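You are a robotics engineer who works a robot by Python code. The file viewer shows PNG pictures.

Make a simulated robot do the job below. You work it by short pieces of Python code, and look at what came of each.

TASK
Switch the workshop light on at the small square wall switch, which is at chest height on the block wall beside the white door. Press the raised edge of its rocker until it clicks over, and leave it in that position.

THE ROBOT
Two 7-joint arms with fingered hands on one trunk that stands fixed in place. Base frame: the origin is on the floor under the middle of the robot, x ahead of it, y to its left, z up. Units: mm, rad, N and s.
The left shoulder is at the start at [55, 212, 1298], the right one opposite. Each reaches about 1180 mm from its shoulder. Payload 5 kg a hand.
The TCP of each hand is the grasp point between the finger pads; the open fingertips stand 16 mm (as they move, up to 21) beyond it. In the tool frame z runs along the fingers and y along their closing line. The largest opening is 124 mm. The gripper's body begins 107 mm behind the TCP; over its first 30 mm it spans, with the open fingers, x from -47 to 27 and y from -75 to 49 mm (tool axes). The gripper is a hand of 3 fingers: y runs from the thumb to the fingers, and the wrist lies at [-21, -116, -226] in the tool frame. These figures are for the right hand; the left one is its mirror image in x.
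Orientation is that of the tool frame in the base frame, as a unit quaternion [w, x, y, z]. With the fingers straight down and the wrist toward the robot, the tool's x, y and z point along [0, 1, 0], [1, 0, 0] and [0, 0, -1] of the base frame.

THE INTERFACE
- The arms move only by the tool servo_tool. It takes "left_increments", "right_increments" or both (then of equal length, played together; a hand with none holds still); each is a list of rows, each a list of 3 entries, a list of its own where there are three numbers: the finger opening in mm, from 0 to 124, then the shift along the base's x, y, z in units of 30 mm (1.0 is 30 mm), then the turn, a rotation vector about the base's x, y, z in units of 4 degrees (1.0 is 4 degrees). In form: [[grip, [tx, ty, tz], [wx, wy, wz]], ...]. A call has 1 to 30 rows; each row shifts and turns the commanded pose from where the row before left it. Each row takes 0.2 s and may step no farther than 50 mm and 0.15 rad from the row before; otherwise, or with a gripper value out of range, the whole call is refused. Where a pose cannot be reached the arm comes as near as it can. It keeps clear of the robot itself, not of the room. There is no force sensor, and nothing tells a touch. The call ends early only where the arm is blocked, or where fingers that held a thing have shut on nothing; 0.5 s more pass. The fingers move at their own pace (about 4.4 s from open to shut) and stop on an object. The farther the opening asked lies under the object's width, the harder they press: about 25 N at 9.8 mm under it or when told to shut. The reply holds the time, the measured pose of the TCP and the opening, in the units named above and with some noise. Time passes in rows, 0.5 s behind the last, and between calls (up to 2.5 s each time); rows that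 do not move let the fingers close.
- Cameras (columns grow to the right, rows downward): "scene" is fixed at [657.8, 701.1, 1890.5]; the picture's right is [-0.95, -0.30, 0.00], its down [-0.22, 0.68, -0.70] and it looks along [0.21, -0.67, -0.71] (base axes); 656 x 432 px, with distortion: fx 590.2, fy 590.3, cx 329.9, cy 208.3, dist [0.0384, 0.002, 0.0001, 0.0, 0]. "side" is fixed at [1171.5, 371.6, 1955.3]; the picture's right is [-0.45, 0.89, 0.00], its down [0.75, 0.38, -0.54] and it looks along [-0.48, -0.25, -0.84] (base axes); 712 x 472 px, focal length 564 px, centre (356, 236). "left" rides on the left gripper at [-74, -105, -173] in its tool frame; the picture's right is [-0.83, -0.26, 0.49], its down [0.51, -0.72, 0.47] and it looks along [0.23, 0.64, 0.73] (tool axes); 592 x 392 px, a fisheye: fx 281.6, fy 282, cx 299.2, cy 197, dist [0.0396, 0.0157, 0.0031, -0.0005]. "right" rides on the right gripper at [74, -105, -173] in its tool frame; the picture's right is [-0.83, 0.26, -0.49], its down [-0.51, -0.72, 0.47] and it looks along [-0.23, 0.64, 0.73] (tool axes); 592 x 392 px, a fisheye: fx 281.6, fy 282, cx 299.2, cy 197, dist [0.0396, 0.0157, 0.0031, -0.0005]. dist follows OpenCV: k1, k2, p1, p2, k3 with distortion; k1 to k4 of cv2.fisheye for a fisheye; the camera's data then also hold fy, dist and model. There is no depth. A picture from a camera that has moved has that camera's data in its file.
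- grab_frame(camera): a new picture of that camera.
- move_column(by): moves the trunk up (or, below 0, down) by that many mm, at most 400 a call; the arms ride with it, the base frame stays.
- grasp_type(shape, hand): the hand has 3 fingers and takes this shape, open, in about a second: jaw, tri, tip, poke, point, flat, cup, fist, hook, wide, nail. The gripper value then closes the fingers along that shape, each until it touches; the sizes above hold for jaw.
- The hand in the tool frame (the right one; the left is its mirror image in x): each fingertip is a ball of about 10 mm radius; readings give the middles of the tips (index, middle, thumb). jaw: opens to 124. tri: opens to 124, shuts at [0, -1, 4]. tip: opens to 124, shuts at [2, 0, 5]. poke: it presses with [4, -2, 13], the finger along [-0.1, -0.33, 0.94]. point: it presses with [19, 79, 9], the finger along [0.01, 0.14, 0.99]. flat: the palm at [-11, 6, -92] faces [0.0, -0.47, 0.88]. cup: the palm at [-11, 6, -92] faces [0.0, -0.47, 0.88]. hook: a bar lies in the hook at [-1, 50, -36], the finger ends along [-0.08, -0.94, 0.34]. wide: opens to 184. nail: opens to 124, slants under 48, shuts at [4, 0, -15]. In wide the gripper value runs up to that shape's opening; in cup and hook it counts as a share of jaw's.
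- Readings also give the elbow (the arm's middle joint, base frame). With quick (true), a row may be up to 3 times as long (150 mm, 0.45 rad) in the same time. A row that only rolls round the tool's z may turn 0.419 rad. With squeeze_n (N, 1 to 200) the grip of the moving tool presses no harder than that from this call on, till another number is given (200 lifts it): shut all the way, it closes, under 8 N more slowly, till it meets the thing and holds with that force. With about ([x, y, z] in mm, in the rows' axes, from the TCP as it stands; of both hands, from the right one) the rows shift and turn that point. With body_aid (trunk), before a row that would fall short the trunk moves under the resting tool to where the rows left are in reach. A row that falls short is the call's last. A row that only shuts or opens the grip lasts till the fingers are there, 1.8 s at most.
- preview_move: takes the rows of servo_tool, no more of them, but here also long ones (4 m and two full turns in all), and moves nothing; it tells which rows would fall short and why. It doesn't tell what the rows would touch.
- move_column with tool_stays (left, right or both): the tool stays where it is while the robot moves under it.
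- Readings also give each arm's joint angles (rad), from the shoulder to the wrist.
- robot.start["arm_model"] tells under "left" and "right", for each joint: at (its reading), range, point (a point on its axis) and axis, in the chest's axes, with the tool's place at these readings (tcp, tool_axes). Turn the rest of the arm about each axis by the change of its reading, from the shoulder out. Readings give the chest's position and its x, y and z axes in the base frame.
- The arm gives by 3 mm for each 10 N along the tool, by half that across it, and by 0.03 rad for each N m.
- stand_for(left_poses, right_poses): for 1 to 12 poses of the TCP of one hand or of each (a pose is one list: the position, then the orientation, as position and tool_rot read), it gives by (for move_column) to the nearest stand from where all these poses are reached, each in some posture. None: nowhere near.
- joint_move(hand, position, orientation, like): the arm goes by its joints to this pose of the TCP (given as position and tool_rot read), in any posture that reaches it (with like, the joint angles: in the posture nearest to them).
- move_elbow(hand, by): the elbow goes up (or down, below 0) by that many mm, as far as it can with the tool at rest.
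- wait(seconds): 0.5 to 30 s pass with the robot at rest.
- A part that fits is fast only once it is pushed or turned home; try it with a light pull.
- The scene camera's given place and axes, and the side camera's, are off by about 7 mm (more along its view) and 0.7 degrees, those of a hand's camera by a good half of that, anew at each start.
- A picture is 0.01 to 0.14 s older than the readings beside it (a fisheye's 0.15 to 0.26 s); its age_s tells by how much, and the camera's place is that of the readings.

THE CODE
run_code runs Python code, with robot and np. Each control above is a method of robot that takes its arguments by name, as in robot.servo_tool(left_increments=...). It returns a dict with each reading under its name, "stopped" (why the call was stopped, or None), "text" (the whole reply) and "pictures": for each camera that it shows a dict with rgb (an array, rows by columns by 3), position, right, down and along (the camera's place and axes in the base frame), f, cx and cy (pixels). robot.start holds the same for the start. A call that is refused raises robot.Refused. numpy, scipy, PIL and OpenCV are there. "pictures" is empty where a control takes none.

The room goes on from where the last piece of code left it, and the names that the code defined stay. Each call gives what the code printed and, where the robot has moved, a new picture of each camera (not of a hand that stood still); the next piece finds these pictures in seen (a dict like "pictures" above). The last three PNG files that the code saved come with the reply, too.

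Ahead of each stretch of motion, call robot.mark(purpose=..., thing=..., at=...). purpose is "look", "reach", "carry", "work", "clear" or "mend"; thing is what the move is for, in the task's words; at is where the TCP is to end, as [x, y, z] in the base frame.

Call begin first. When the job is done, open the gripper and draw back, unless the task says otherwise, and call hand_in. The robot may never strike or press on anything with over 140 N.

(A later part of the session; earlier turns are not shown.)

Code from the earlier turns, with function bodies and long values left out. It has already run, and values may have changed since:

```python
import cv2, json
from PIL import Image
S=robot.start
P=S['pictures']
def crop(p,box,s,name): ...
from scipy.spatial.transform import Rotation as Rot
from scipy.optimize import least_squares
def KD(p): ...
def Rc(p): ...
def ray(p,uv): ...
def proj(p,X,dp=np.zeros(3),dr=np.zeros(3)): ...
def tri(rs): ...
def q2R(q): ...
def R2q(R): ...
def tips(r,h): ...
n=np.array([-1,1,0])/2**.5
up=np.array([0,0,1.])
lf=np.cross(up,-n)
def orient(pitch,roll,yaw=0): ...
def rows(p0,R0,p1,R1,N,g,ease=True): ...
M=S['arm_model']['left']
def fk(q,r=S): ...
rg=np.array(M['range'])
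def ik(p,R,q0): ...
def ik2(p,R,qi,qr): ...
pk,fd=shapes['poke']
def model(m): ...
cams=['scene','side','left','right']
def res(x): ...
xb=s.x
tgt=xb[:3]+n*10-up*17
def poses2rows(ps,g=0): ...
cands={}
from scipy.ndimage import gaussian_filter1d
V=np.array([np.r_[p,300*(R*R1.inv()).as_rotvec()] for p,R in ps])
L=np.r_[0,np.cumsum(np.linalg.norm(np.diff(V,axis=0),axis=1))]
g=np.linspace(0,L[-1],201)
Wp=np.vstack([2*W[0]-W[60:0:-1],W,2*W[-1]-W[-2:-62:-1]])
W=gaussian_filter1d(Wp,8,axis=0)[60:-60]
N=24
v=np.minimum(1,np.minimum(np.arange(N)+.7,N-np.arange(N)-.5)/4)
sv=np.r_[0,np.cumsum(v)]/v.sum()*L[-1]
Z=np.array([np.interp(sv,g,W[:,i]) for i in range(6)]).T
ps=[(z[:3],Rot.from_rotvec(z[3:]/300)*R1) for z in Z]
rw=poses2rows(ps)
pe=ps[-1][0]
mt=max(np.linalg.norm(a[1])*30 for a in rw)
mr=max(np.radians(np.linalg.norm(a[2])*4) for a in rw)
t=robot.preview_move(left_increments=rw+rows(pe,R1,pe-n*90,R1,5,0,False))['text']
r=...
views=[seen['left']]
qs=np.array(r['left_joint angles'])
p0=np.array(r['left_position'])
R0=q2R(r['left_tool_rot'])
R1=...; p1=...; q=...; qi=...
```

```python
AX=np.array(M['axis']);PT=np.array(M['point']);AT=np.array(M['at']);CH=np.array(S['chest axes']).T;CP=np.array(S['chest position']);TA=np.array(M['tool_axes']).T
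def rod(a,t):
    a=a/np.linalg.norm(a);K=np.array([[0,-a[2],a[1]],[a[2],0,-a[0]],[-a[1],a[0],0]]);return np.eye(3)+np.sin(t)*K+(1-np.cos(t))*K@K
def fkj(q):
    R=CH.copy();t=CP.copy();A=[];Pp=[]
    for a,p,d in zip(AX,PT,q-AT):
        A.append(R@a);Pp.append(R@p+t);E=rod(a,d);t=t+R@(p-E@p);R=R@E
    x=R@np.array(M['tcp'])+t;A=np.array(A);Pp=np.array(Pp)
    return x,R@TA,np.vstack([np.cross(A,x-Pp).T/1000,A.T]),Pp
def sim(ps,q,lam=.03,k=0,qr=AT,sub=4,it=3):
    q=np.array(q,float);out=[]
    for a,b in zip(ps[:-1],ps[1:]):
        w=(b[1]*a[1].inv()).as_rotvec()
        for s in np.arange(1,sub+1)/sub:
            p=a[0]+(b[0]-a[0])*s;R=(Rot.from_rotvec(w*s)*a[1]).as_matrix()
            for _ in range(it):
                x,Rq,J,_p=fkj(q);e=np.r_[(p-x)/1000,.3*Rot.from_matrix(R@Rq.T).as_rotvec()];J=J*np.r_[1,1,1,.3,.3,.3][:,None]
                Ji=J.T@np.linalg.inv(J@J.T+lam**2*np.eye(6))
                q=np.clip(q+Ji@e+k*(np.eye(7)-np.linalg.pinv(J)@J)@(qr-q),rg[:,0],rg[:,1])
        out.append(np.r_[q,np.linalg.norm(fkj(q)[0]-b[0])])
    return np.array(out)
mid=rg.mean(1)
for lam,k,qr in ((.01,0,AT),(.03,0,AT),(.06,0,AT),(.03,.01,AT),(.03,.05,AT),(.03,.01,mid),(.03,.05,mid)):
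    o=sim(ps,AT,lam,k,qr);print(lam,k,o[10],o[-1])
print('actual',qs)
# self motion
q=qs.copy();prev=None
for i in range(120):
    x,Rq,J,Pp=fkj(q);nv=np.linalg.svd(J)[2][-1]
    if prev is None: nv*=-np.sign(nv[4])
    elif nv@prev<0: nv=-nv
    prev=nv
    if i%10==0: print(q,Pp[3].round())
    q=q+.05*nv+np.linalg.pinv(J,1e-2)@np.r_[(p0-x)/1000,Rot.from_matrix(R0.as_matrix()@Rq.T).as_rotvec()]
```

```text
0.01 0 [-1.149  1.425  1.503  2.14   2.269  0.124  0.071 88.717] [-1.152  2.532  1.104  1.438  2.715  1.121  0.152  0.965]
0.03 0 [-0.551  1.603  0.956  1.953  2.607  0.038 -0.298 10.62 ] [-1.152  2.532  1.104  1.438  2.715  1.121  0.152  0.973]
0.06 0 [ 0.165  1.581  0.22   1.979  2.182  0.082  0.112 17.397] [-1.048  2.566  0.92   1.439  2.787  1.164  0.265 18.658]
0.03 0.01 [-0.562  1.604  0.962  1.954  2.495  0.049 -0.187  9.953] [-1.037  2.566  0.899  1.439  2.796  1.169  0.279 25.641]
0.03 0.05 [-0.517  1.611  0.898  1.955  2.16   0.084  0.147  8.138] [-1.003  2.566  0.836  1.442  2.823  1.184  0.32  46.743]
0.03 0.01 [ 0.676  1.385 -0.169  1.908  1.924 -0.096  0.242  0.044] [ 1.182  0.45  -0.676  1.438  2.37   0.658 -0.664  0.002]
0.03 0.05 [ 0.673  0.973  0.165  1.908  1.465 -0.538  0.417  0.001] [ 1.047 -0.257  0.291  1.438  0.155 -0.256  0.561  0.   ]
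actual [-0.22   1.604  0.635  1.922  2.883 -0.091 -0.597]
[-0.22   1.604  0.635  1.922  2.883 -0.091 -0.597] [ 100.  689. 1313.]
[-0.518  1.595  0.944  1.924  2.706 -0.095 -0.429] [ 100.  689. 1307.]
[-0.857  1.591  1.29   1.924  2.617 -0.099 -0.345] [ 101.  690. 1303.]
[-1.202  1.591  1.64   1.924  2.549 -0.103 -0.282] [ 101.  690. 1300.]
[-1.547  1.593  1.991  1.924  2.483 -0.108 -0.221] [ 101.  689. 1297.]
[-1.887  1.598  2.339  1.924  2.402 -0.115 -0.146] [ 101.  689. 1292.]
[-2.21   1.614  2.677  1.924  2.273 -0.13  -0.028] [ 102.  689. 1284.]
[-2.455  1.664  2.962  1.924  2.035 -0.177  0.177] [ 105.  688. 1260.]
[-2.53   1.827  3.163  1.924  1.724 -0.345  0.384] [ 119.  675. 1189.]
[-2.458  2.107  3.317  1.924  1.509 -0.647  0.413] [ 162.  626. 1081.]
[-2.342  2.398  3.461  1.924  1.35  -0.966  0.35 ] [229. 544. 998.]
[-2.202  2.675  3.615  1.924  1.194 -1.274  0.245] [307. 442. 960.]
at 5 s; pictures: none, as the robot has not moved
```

```python
import time
from scipy.optimize import minimize
def bez(C,N):
    from math import comb
    t=np.linspace(0,1,N+1)[:,None];m=len(C)-1
    return sum(comb(m,i)*t**i*(1-t)**(m-i)*C[i] for i in range(m+1))
# joint-space curve whose velocity has (almost) no null-space part => a least-motion solver follows it
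def resid(x,show=False):
    C=[qs]+list(x.reshape(-1,7));Q=bez(C,16);F=[fkj(q) for q in Q];r_=[]
    Ls=[];Ws=[]
    for i in range(16):
        dq=Q[i+1]-Q[i];J=(F[i][2]+F[i+1][2])/2*np.r_[1,1,1,.3,.3,.3][:,None]
        Pn=np.eye(7)-J.T@np.linalg.inv(J@J.T+.03**2*np.eye(6))@J
        r_+=list(Pn@dq*150)
        d=F[i+1][0]-F[i][0];w=Rot.from_matrix(F[i+1][1]@F[i][1].T).as_rotvec()
        r_+=list(d*.25)+list(w*40)+list(dq*10);Ls.append(np.linalg.norm(d));Ws.append(np.linalg.norm(w))
        mg=min(.45,.09*(i+1))
        r_+=list(np.maximum(0,Q[i+1]-rg[:,1]+mg)*30)+list(np.maximum(0,rg[:,0]+mg-Q[i+1])*30)
    xe,Re=F[-1][:2]
    r_+=list((xe+Re@pk-(tgt+n*110))*2)+list((Re@fd+n)*45)
    d=F[-1][0]-F[-2][0]; r_+=list((d-n*(d@n))*.5)
    if show:
        for q,f in zip(Q,F): print(q,f[0].round(),f[3][3].round())
        print('len',sum(Ls),'turn',np.degrees(sum(Ws)),'off',np.degrees(np.arccos(Re@fd@-n)))
        return [(f[0],Rot.from_matrix(f[1])) for f in F]
    return np.array(r_)
sols=[]
for qe in ([1.0,.05,.2,1.44,1.6,-.46,-.87],[1.2,.7,-.8,1.5,1.8,.5,-.2]):
    t0=time.time();x0=np.concatenate([qs+(np.array(qe)-qs)*s for s in (.25,.5,.75,1)])
    s=least_squares(resid,x0,max_nfev=30);print(s.cost,time.time()-t0);pp=resid(s.x,True);sols.append((s.x,pp))
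    for lam,k,qr in ((.01,0,AT),(.03,0,AT),(.06,0,AT),(.03,.01,AT),(.03,.01,mid)):
        o=sim(pp,qs,lam,k,qr);print('  ',lam,k,o[-1],o[:,7].max().round(1),o[:,4].max().round(2))
```

```text
660.9569744856917 2.048093795776367
[-0.22   1.604  0.635  1.922  2.883 -0.091 -0.597] [ 729.  413. 1307.] [ 100.  689. 1313.]
[-0.2    1.466  0.624  2.031  2.795  0.012 -0.671] [ 700.  418. 1290.] [  64.  690. 1258.]
[-0.133  1.36   0.562  2.097  2.715  0.077 -0.724] [ 682.  420. 1278.] [  43.  684. 1212.]
[-0.033  1.274  0.467  2.127  2.643  0.109 -0.761] [ 675.  418. 1268.] [  36.  674. 1171.]
[ 0.087  1.2    0.354  2.126  2.579  0.114 -0.787] [ 680.  413. 1258.] [  42.  662. 1133.]
[ 0.217  1.131  0.236  2.1    2.525  0.097 -0.808] [ 693.  404. 1248.] [  59.  648. 1099.]
[ 0.346  1.06   0.126  2.054  2.481  0.062 -0.828] [ 714.  391. 1238.] [  85.  631. 1067.]
[ 0.468  0.983  0.031  1.992  2.446  0.016 -0.85 ] [ 740.  376. 1229.] [ 116.  611. 1038.]
[ 0.578  0.896 -0.042  1.918  2.42  -0.04  -0.876] [ 770.  358. 1222.] [ 151.  585. 1012.]
[ 0.672  0.799 -0.09   1.837  2.402 -0.1   -0.91 ] [ 801.  339. 1217.] [188. 553. 987.]
[ 0.749  0.692 -0.109  1.75   2.393 -0.163 -0.952] [ 833.  319. 1214.] [225. 514. 966.]
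[ 0.81   0.574 -0.1    1.66   2.39  -0.224 -1.004] [ 864.  300. 1211.] [258. 469. 947.]
[ 0.856  0.451 -0.068  1.57   2.393 -0.281 -1.067] [ 893.  283. 1205.] [287. 418. 932.]
[ 0.893  0.325 -0.015  1.481  2.399 -0.333 -1.139] [ 920.  268. 1196.] [312. 364. 922.]
[ 0.927  0.202  0.049  1.394  2.408 -0.376 -1.222] [ 945.  252. 1183.] [332. 309. 918.]
[ 0.965  0.09   0.116  1.31   2.417 -0.411 -1.312] [ 970.  234. 1172.] [350. 259. 922.]
[ 1.017 -0.003  0.173  1.228  2.423 -0.435 -1.409] [ 995.  211. 1172.] [371. 217. 936.]
len 469.1609573342605 turn 57.43798128140236 off 6.069695932426735
   0.01 0 [ 1.018 -0.008  0.181  1.228  2.407 -0.439 -1.399  0.   ] 0.0 2.78
   0.03 0 [ 1.017 -0.003  0.174  1.228  2.421 -0.435 -1.407  0.002] 0.1 2.8
   0.06 0 [ 1.017 -0.003  0.173  1.229  2.422 -0.435 -1.408  0.044] 0.3 2.8
   0.03 0.01 [ 1.057 -0.14   0.391  1.228  2.04  -0.557 -1.21   0.003] 1.7 2.7
   0.03 0.01 [ 1.069  0.381 -0.435  1.228  0.787  0.451  0.722  0.001] 0.3 2.66
661.3629065592822 1.9414362907409668
[-0.22   1.604  0.635  1.922  2.883 -0.091 -0.597] [ 729.  413. 1307.] [ 100.  689. 1313.]
[-0.206  1.477  0.621  2.034  2.803  0.035 -0.647] [ 703.  416. 1288.] [  67.  690. 1262.]
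[-0.146  1.372  0.561  2.102  2.722  0.113 -0.682] [ 685.  420. 1277.] [  44.  685. 1217.]
[-0.053  1.285  0.47   2.135  2.646  0.157 -0.706] [ 677.  421. 1267.] [  35.  675. 1176.]
[ 0.061  1.209  0.36   2.14   2.579  0.178 -0.722] [ 680.  417. 1257.] [  39.  664. 1138.]
[ 0.186  1.139  0.24   2.124  2.522  0.186 -0.733] [ 692.  409. 1246.] [  54.  650. 1103.]
[ 0.312  1.073  0.12   2.092  2.478  0.19  -0.741] [ 711.  396. 1236.] [  77.  634. 1071.]
[ 0.433  1.006  0.007  2.048  2.446  0.196 -0.748] [ 736.  379. 1227.] [ 106.  616. 1045.]
[ 0.544  0.937 -0.094  1.997  2.427  0.206 -0.754] [ 765.  360. 1220.] [ 139.  595. 1022.]
[ 0.641  0.864 -0.178  1.941  2.418  0.225 -0.76 ] [ 796.  339. 1213.] [ 173.  572. 1003.]
[ 0.722  0.785 -0.242  1.883  2.417  0.253 -0.766] [ 827.  319. 1208.] [206. 544. 986.]
[ 0.787  0.702 -0.285  1.823  2.421  0.287 -0.769] [ 858.  299. 1203.] [236. 513. 971.]
[ 0.838  0.613 -0.309  1.762  2.423  0.326 -0.769] [ 888.  281. 1197.] [264. 478. 958.]
[ 0.876  0.521 -0.314  1.7    2.42   0.363 -0.763] [ 916.  265. 1189.] [288. 440. 946.]
[ 0.908  0.427 -0.305  1.634  2.403  0.393 -0.748] [ 943.  249. 1180.] [309. 400. 937.]
[ 0.939  0.334 -0.287  1.563  2.364  0.406 -0.72 ] [ 968.  232. 1173.] [328. 359. 932.]
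[ 0.977  0.245 -0.266  1.484  2.295  0.392 -0.676] [ 993.  209. 1172.] [349. 319. 934.]
len 466.7112416771018 turn 65.36543987979738 off 5.0643225236153135
   0.01 0 [ 0.978  0.247 -0.268  1.484  2.294  0.393 -0.673  0.   ] 0.0 2.78
   0.03 0 [ 0.974  0.232 -0.249  1.484  2.305  0.381 -0.702  0.004] 0.1 2.81
   0.06 0 [ 0.974  0.233 -0.25   1.485  2.307  0.382 -0.704  0.078] 0.3 2.81
   0.03 0.01 [ 1.069  0.446 -0.554  1.484  2.245  0.574 -0.35   0.002] 0.1 2.72
   0.03 0.01 [ 1.081  0.461 -0.58   1.484  2.247  0.589 -0.327  0.002] 0.2 2.68
at 5 s; pictures: none, as the robot has not moved
```

```python
Q=bez([qs]+list(sols[1][0].reshape(-1,7)),18)
pp=[(p0,R0)]+[(lambda f:(f[0],Rot.from_matrix(f[1])))(fkj(q)) for q in Q[1:]]
R1=pp[-1][1]; tipc=np.array(r['left_fingertips'][0])
pe=tgt-R1.apply(tipc)+n*80; a=pp[-1][0]
pp+=[(a+(pe-a)*s,R1) for s in (.55,.87,1)]
rw=poses2rows(pp)
mt=max(np.linalg.norm(a[1])*30 for a in rw); mr=max(np.radians(np.linalg.norm(a[2])*4) for a in rw)
t=robot.preview_move(left_increments=rw+rows(pe,R1,pe-n*90,R1,5,0,False))['text']; print(mt,mr,pe,t,R1.as_matrix())
if t.startswith('every row') and mt<50 and mr<.15:
    robot.mark(purpose='reach',thing='raised lower edge of the light switch rocker',at=pe.tolist())
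    r=robot.servo_tool(left_increments=rw); print(r['text']); r2=r
```

```text
33.77180943163052 0.10752248222213864 [1021.525  180.278 1170.04 ] every row is in reach
left fingertips at the last pose, as now bent (base frame): [[1087.0, 115.0, 1177.0], [1038.0, 144.0, 1152.0], [1038.0, 136.0, 1172.0]] [[ 0.245  0.433  0.868]
 [ 0.233  0.842 -0.486]
 [-0.941  0.321  0.105]]
clock: 9.4
left_position: [1019.9, 182.4, 1170.4]
left_tool_rot: [0.742, 0.272, 0.609, -0.064]
left_opening: 0.0
left_shape: poke
left_fingertips: [[-5.5, 1.0, 3.6], [12.9, -4.2, -57.5], [-9.0, -3.8, -47.8]]
left_joint angles: [1.056, 0.246, -0.367, 1.382, 2.154, 0.436, -0.489]
left_elbow: [375.2, 317.8, 954.8]
right_position: [676.6, -184.1, 1373.2]
right_tool_rot: [0.001, 0.707, 0.707, -0.001]
right_opening: 123.6
right_shape: jaw
right_fingertips: [[9.1, 71.2, 3.8], [-16.5, 72.4, 5.2], [0.2, -71.9, 2.4]]
right_joint angles: [0.017, 2.494, 0.654, 1.916, 1.876, -0.942, 0.958]
right_elbow: [220.9, -482.2, 1658.0]
left joints allow a turn about the tool's z of: [0.175, -0.524]
trunk travel left (down, up): [-487.0, 77.0]
chest position: [36.5, -0.2, 1305.1]
chest axes: [[0.9304, -0.0001, -0.3666], [0.0001, 1.0, 0.0], [0.3666, -0.0001, 0.9304]]
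at 9 s; pictures: scene, left, side
```

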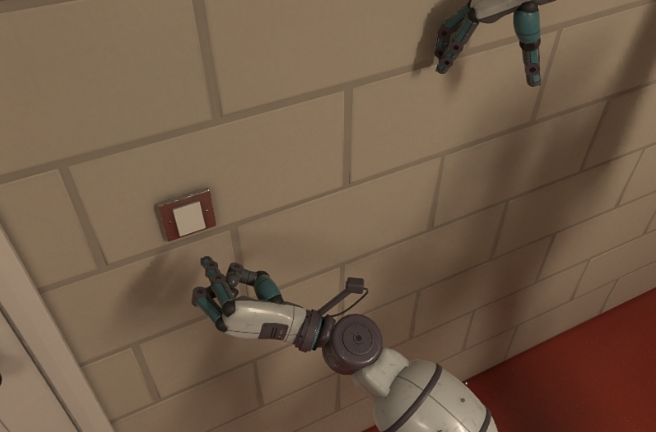

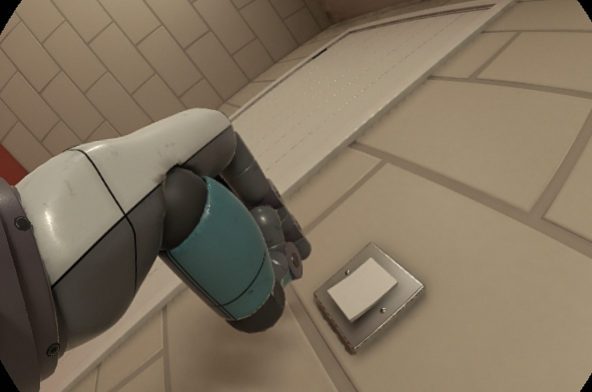

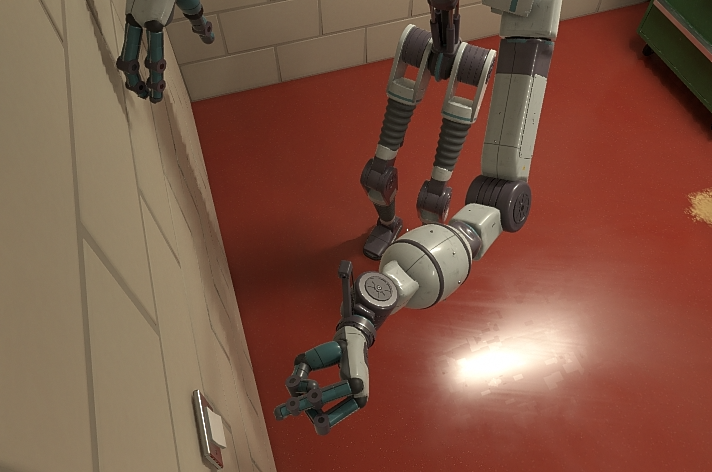

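```python
G={c:robot.grab_frame(camera=c) for c in ('left','scene','side')}
print(G['left']['text'])
P2={c:G[c]['pictures'][c] for c in G}
E={c:xb[11+6*i:17+6*i] for i,c in enumerate(cams)}
def err(c,p):
    A=Rc(p).T@Rc(P[c]); return A@E[c][:3],A@E[c][3:]
def show(c,p,box,s,rd=None,dots=True):
    a=np.array(Image.fromarray(p['rgb']).crop(box).resize(((box[2]-box[0])*s,(box[3]-box[1])*s),Image.BICUBIC))
    a=np.clip(a*1.35,0,255).astype(np.uint8)
    f=lambda u:(int((u[0]-box[0]+.5)*s),int((u[1]-box[1]+.5)*s))
    if dots:
        for u in proj(p,np.array(list(model(xb[:11]).values())),*err(c,p)): cv2.circle(a,f(u),3,(0,0,255),-1)
        cv2.circle(a,f(proj(p,tgt,*err(c,p))[0]),3,(255,0,0),-1)
    if rd:
        t=tips(rd,'left')[0];cv2.circle(a,f(proj(p,t,*err(c,p))[0]),int(9/np.linalg.norm(t-p['position'])*p['f']*s),(0,255,0),1)
    return a
Image.fromarray(show('left',P2['left'],(260,225,440,365),7,r)).save('a.png')
Image.fromarray(np.hstack([show('scene',P2['scene'],(145,180,245,290),7,r),show('side',P2['side'],(185,362,315,472),7,r)])).save('b.png')
Image.fromarray(show('left',views[0],(350,225,415,290),10)).save('c.png')
```

```text
taken
at 9 s; pictures: a.png, b.png, c.png
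```

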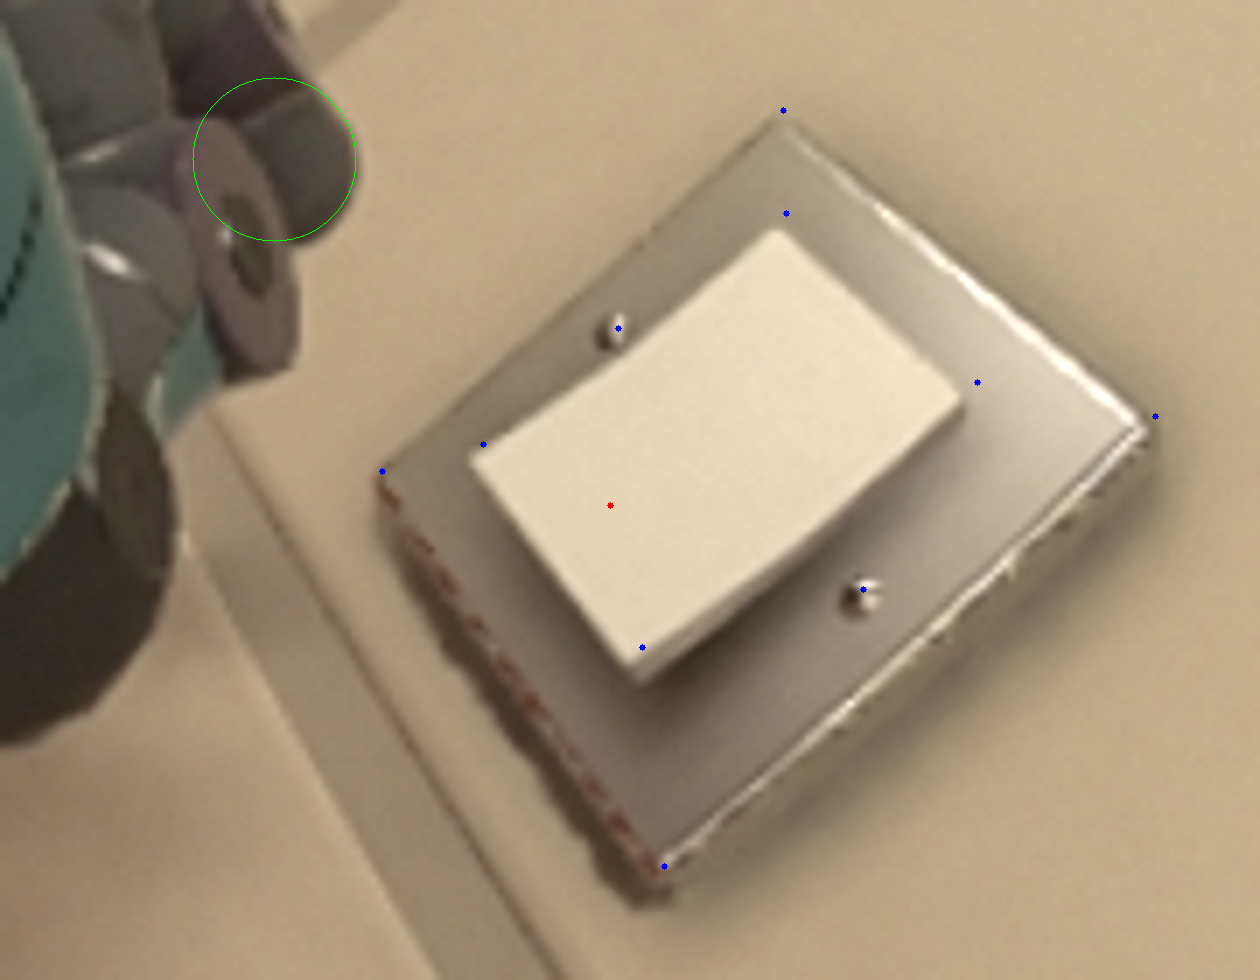

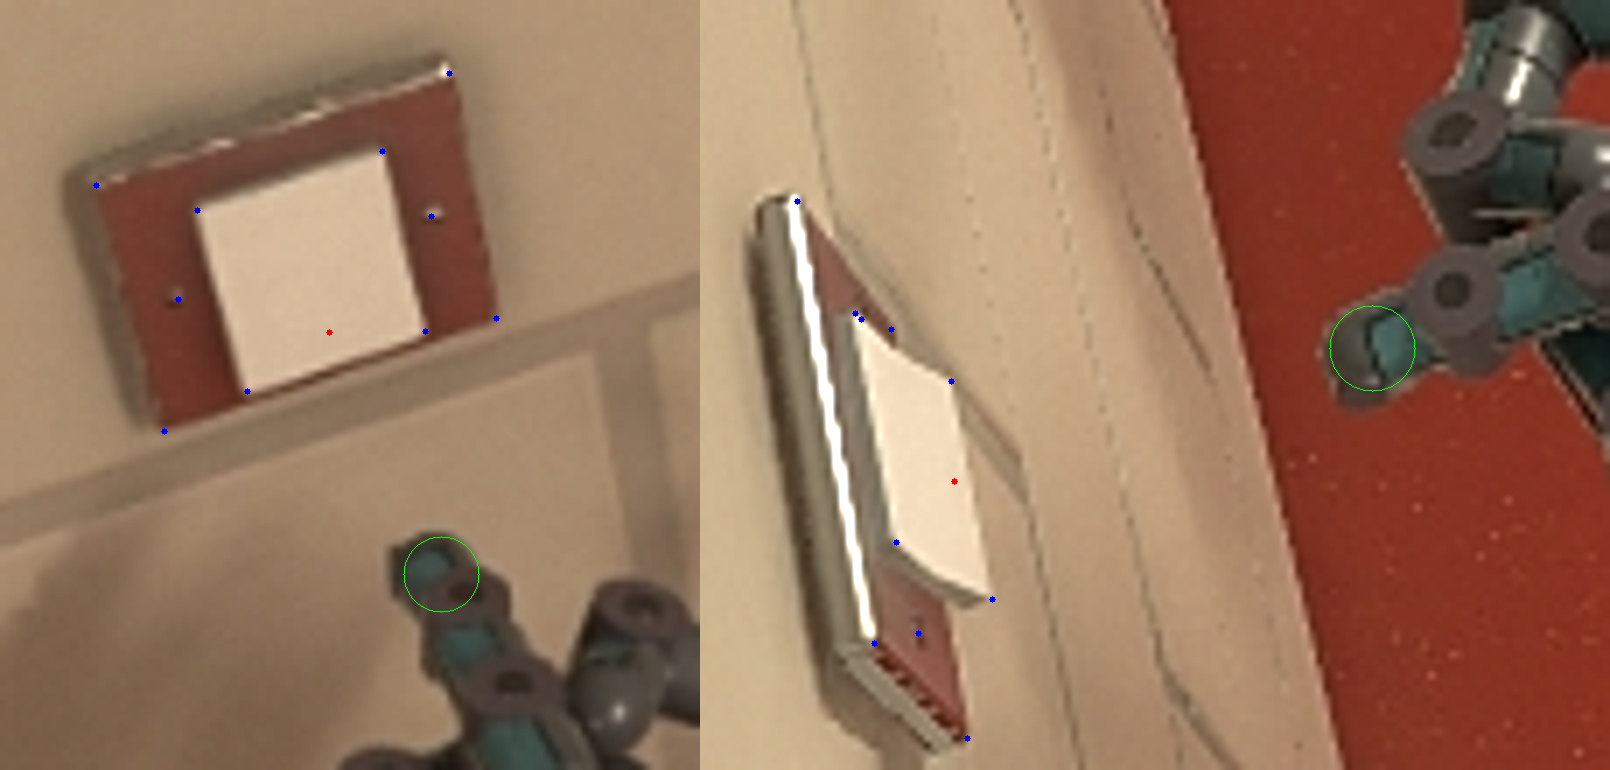

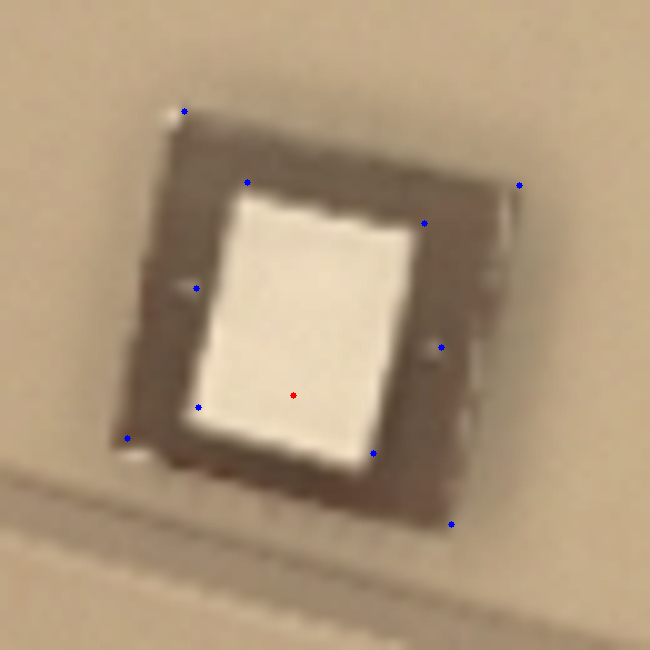

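```python
print(P2['left']['position'],seen['left']['position'] if 'left' in seen else None)
pc=xb[:3].copy()
goal=pc+n*12.5-up*18-R1.apply(tipc)
pre=goal+n*12
rw=rows(pe,R1,pre,R1,4,0,False)+rows(pre,R1,goal,R1,5,0,False)
print(goal,goal+R1.apply(tipc),robot.preview_move(left_increments=rw)['text'])
robot.mark(purpose='work',thing='raised lower edge of the light switch rocker',at=goal.tolist())
r=robot.servo_tool(left_increments=rw); print(r['text'])
t=tips(r,'left')[0]-pc; print('tip',t@n,t@lf,t@up)
P3={c:robot.grab_frame(camera=c)['pictures'][c] for c in ('left','scene','side')}
Image.fromarray(show('left',P3['left'],(240,170,420,340),6,r)).save('a.png')
Image.fromarray(np.hstack([show('scene',P3['scene'],(145,180,245,290),7,r),show('side',P3['side'],(185,362,315,472),7,r)])).save('b.png')
```

```text
[ 808.1  159.6 1186.7] [ 808.1  159.6 1186.7]
[1076.326  125.478 1169.04 ] [1078.537  123.291 1174.917] every row is in reach
left fingertips at the last pose, as now bent (base frame): [[1079.0, 124.0, 1176.0], [1028.0, 153.0, 1151.0], [1030.0, 144.0, 1171.0]]
clock: 11.6
left_position: [1075.3, 126.6, 1171.0]
left_tool_rot: [0.742, 0.271, 0.61, -0.064]
left_opening: 0.0
left_shape: poke
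left_fingertips: [[-4.5, 2.1, 4.5], [12.9, -4.2, -57.5], [-9.0, -3.8, -47.8]]
left_joint angles: [1.197, 0.183, -0.485, 1.155, 1.963, 0.478, -0.248]
left_elbow: [421.7, 281.9, 1000.0]
right_position: [675.8, -183.7, 1373.6]
right_tool_rot: [0.001, 0.707, 0.707, -0.001]
right_opening: 123.6
right_shape: jaw
right_fingertips: [[9.1, 71.2, 3.8], [-16.5, 72.4, 5.2], [0.2, -71.9, 2.4]]
right_joint angles: [0.016, 2.494, 0.654, 1.918, 1.876, -0.941, 0.96]
right_elbow: [218.9, -484.8, 1657.0]
left joints allow a turn about the tool's z of: [4.363, -0.698]
trunk travel left (down, up): [-487.0, 77.0]
chest position: [36.1, 0.4, 1305.5]
chest axes: [[0.9312, 0.0, -0.3646], [-0.0001, 1.0, -0.0001], [0.3646, 0.0001, 0.9312]]
tip 13.492436322301812 1.6412689860475882 -16.516911118743792
at 12 s; pictures: scene, left, side, a.png, b.png
```

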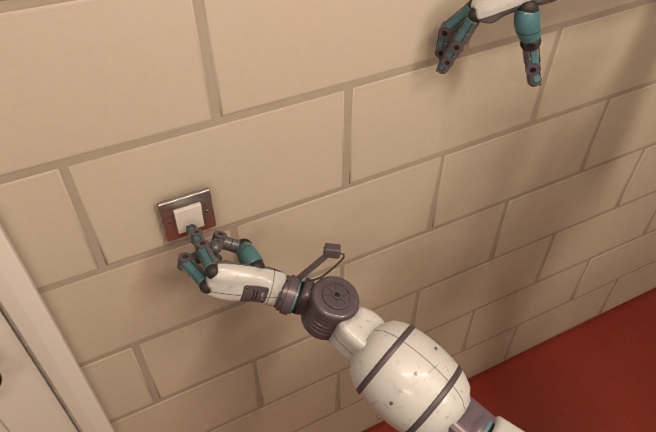

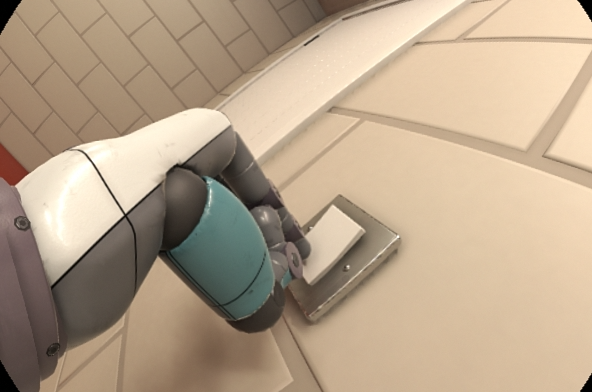

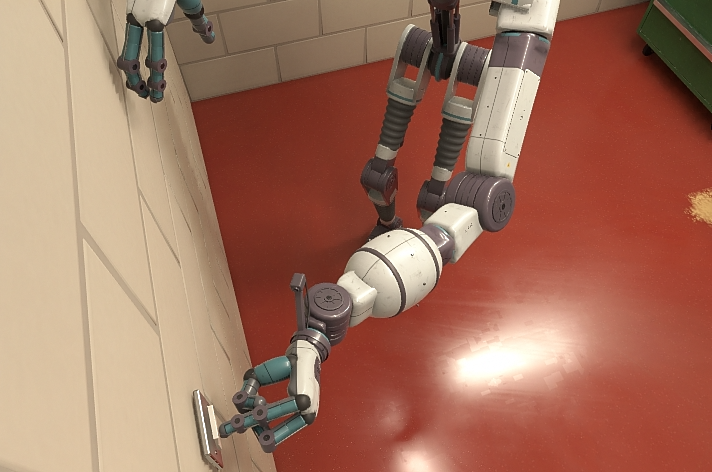

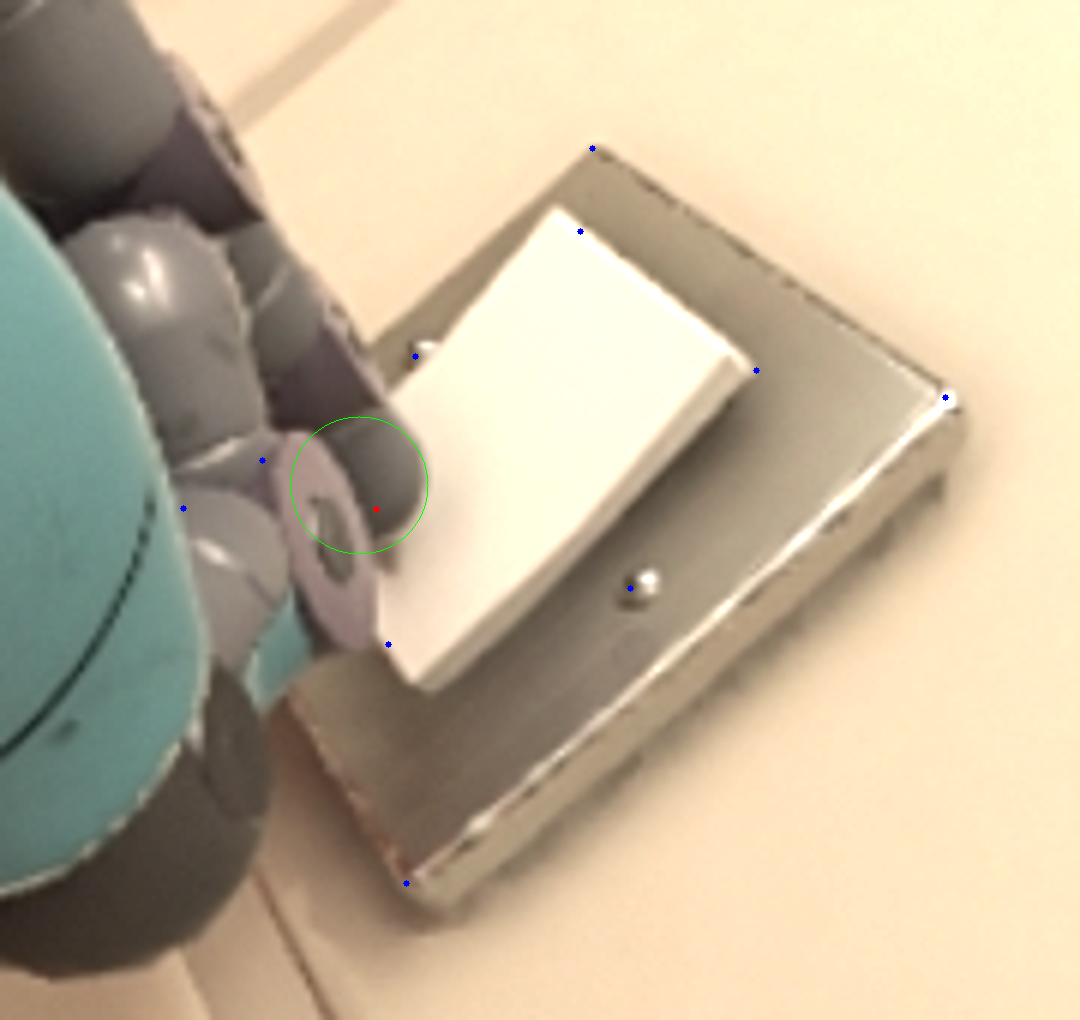

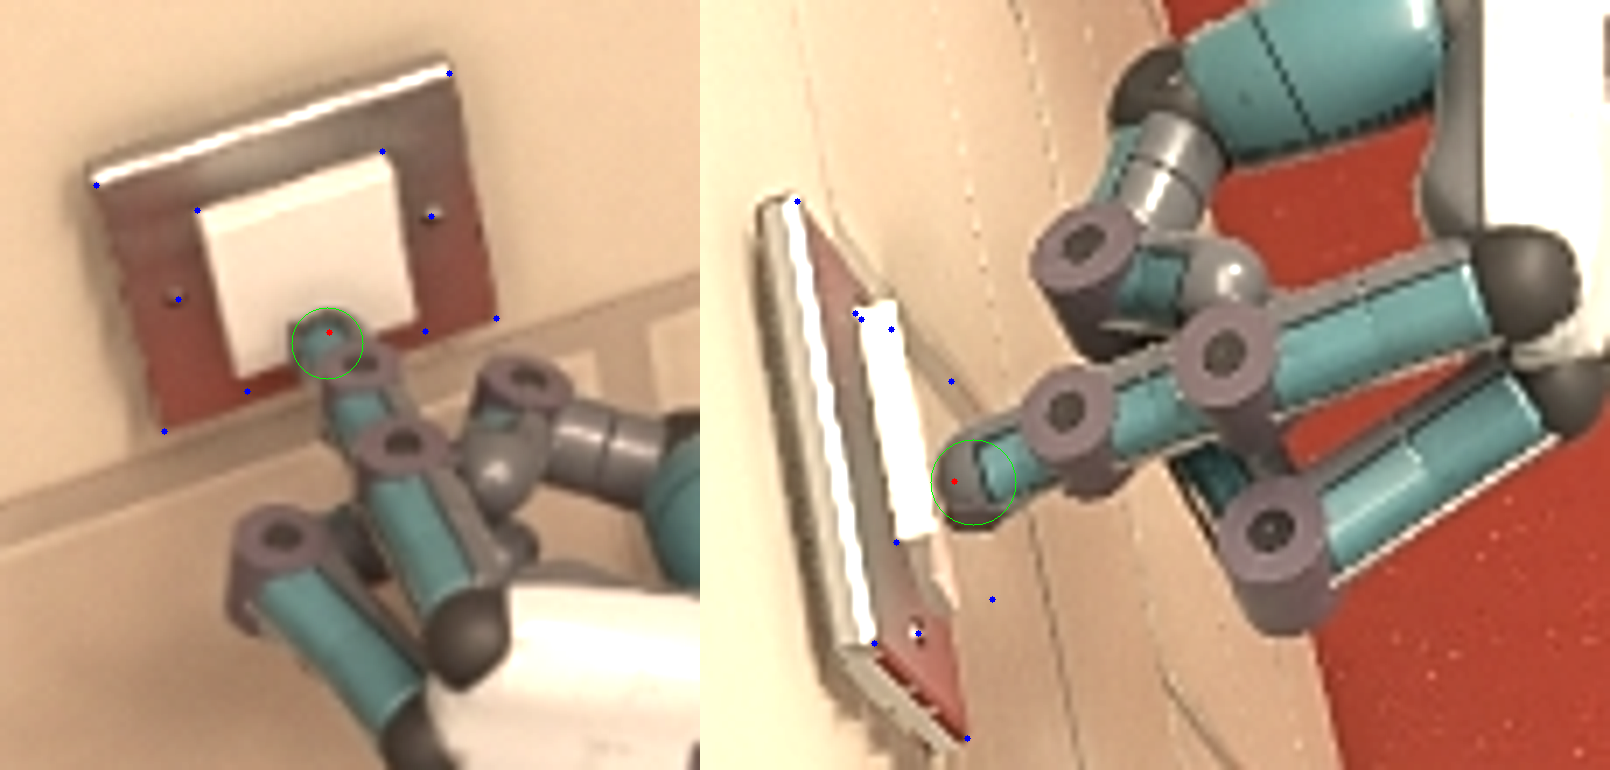

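```python
back=goal+n*170
rw=rows(goal,R1,back,R1,8,0)
for a in rw[3:]: a[0]=124
t=robot.preview_move(left_increments=rw)['text'];print(t)
if t.startswith('every row'):
    robot.mark(purpose='clear',thing='light switch',at=back.tolist())
    r=robot.servo_tool(left_increments=rw); print(r['text'])
    P4={c:robot.grab_frame(camera=c)['pictures'][c] for c in ('left','scene','side')}
    im=Image.new('RGB',(1440,736))
    im.paste(crop(P['side'],(170,380,260,472),8,'a.png'),(0,0));im.paste(crop(P4['side'],(170,380,260,472),8,'a.png'),(720,0));im.save('a.png')
```

```text
every row is in reach
left fingertips at the last pose, as now bent (base frame): [[959.0, 245.0, 1176.0], [908.0, 273.0, 1151.0], [909.0, 265.0, 1171.0]]
clock: 13.5
left_position: [954.5, 247.0, 1171.0]
left_tool_rot: [0.741, 0.271, 0.611, -0.064]
left_opening: 0.0
left_shape: poke
left_fingertips: [[-5.5, 1.1, 3.4], [12.9, -4.2, -57.5], [-8.3, -4.4, -50.1]]
left_joint angles: [0.96, 0.473, -0.433, 1.595, 2.302, 0.531, -0.452]
left_elbow: [317.9, 416.8, 957.6]
right_position: [676.1, -183.6, 1373.5]
right_tool_rot: [0.001, 0.707, 0.707, -0.001]
right_opening: 123.6
right_shape: jaw
right_fingertips: [[9.1, 71.2, 3.8], [-16.5, 72.4, 5.2], [0.2, -71.9, 2.4]]
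right_joint angles: [0.016, 2.494, 0.654, 1.918, 1.876, -0.941, 0.96]
right_elbow: [218.9, -484.8, 1657.0]
left joints allow a turn about the tool's z of: [4.363, -0.349]
trunk travel left (down, up): [-487.0, 77.0]
chest position: [36.3, 0.4, 1305.4]
chest axes: [[0.9311, 0.0, -0.3648], [0.0, 1.0, -0.0001], [0.3648, 0.0001, 0.9311]]
at 14 s; pictures: scene, left, side, a.png
```

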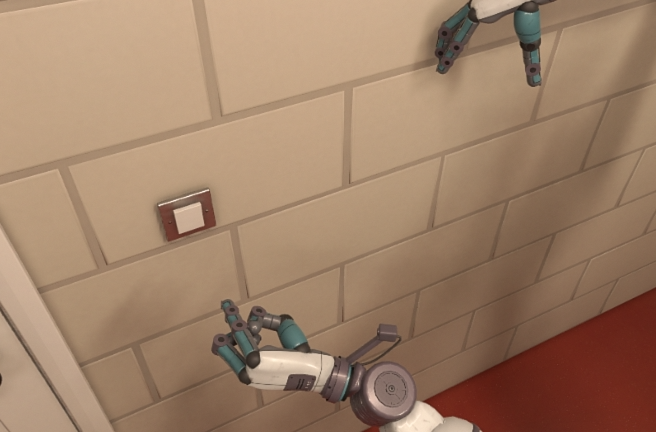

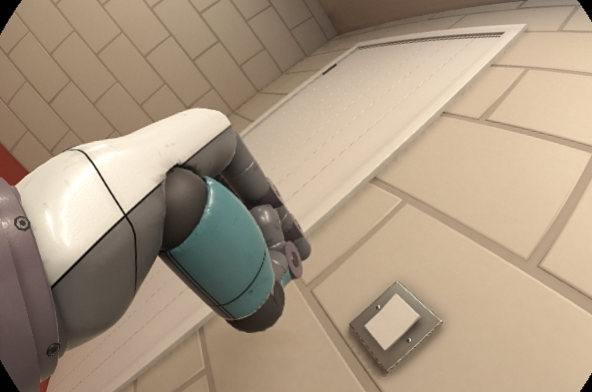

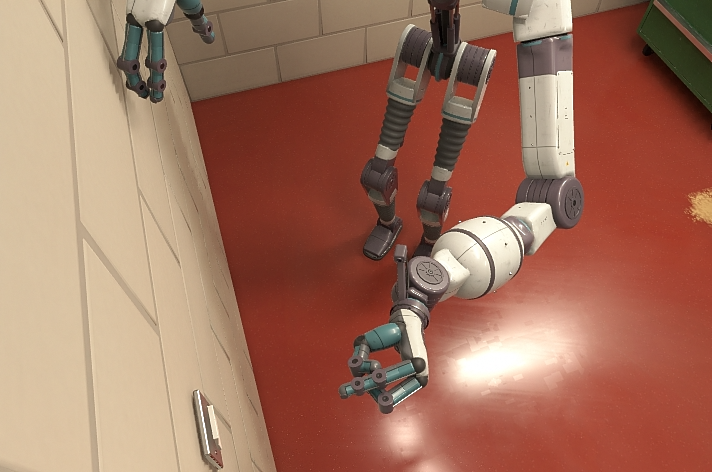

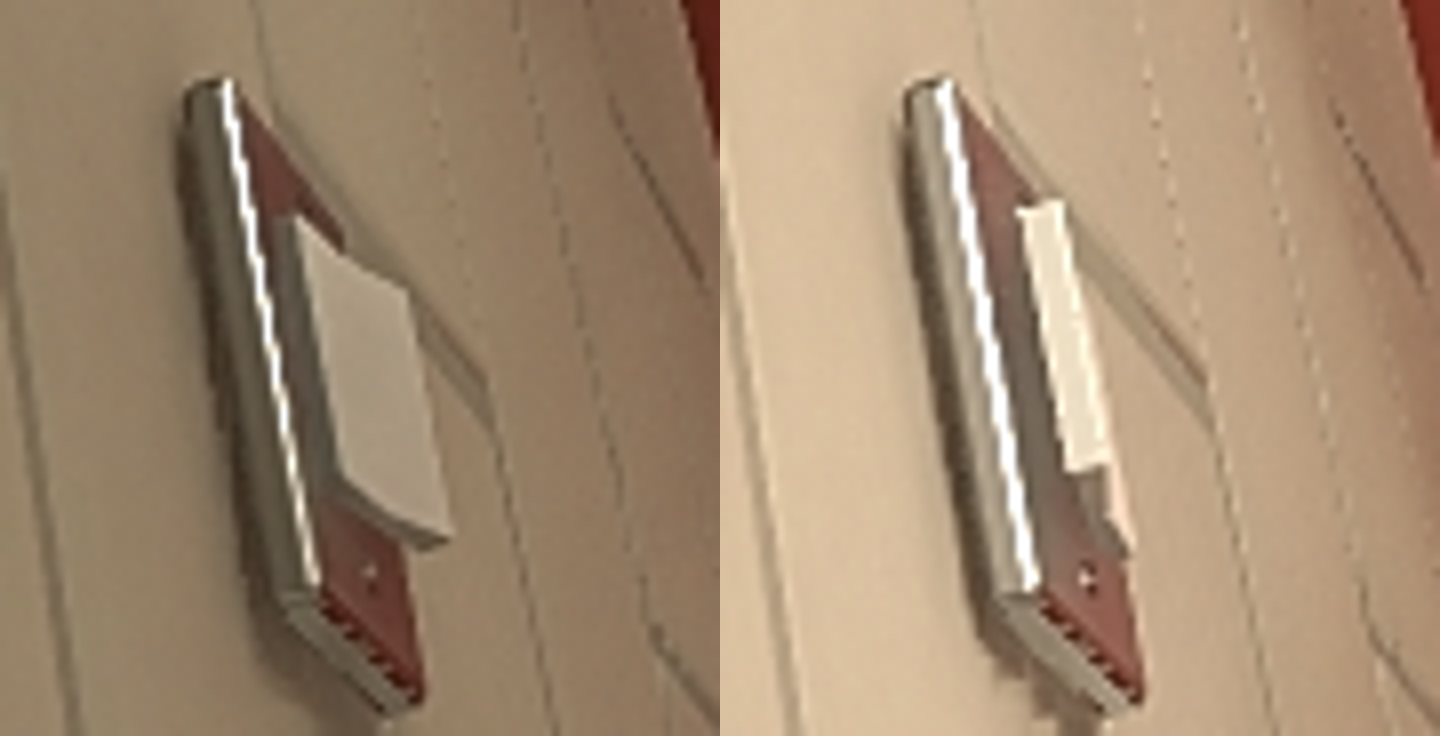

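```python
robot.mark(purpose='clear',thing='light switch',at=back.tolist())
r=robot.grasp_type(shape='jaw',hand='left'); print(r['left_opening'],r['left_position'],r['stopped'])
```

```text
114.1 [954.9, 246.6, 1170.9] None
at 14 s; pictures: scene, left, side
```

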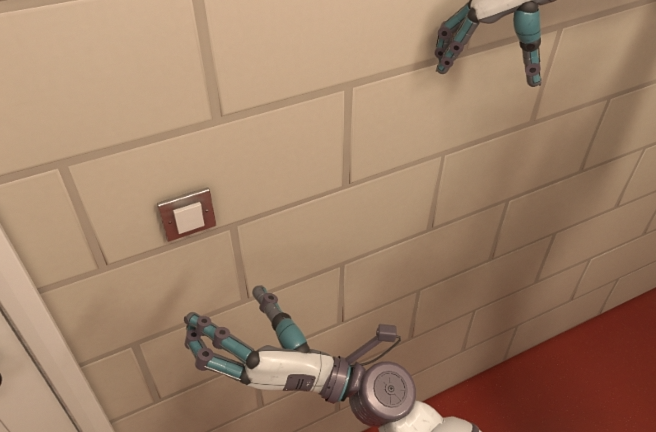

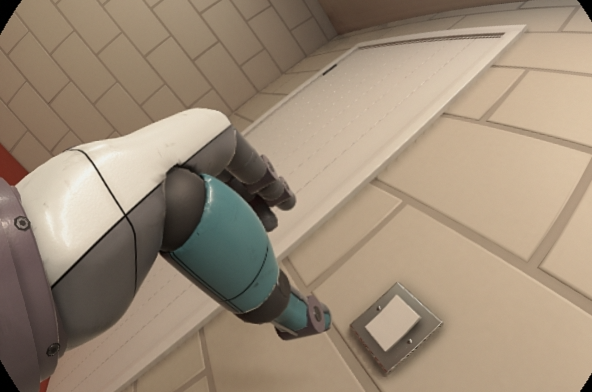

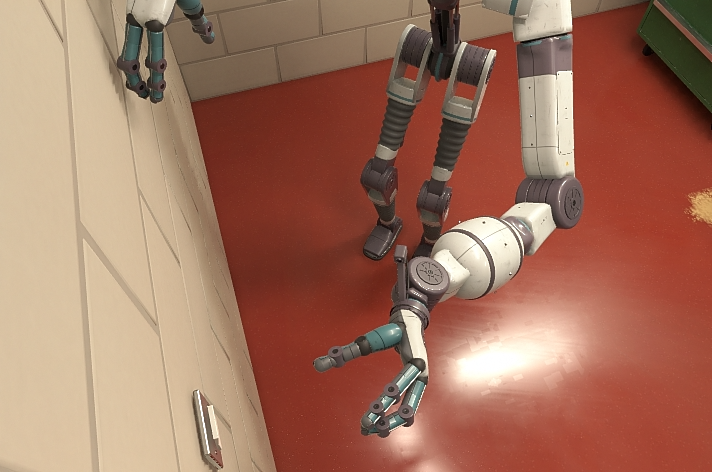

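Request:
hand_in()

```text
Handed in.
```

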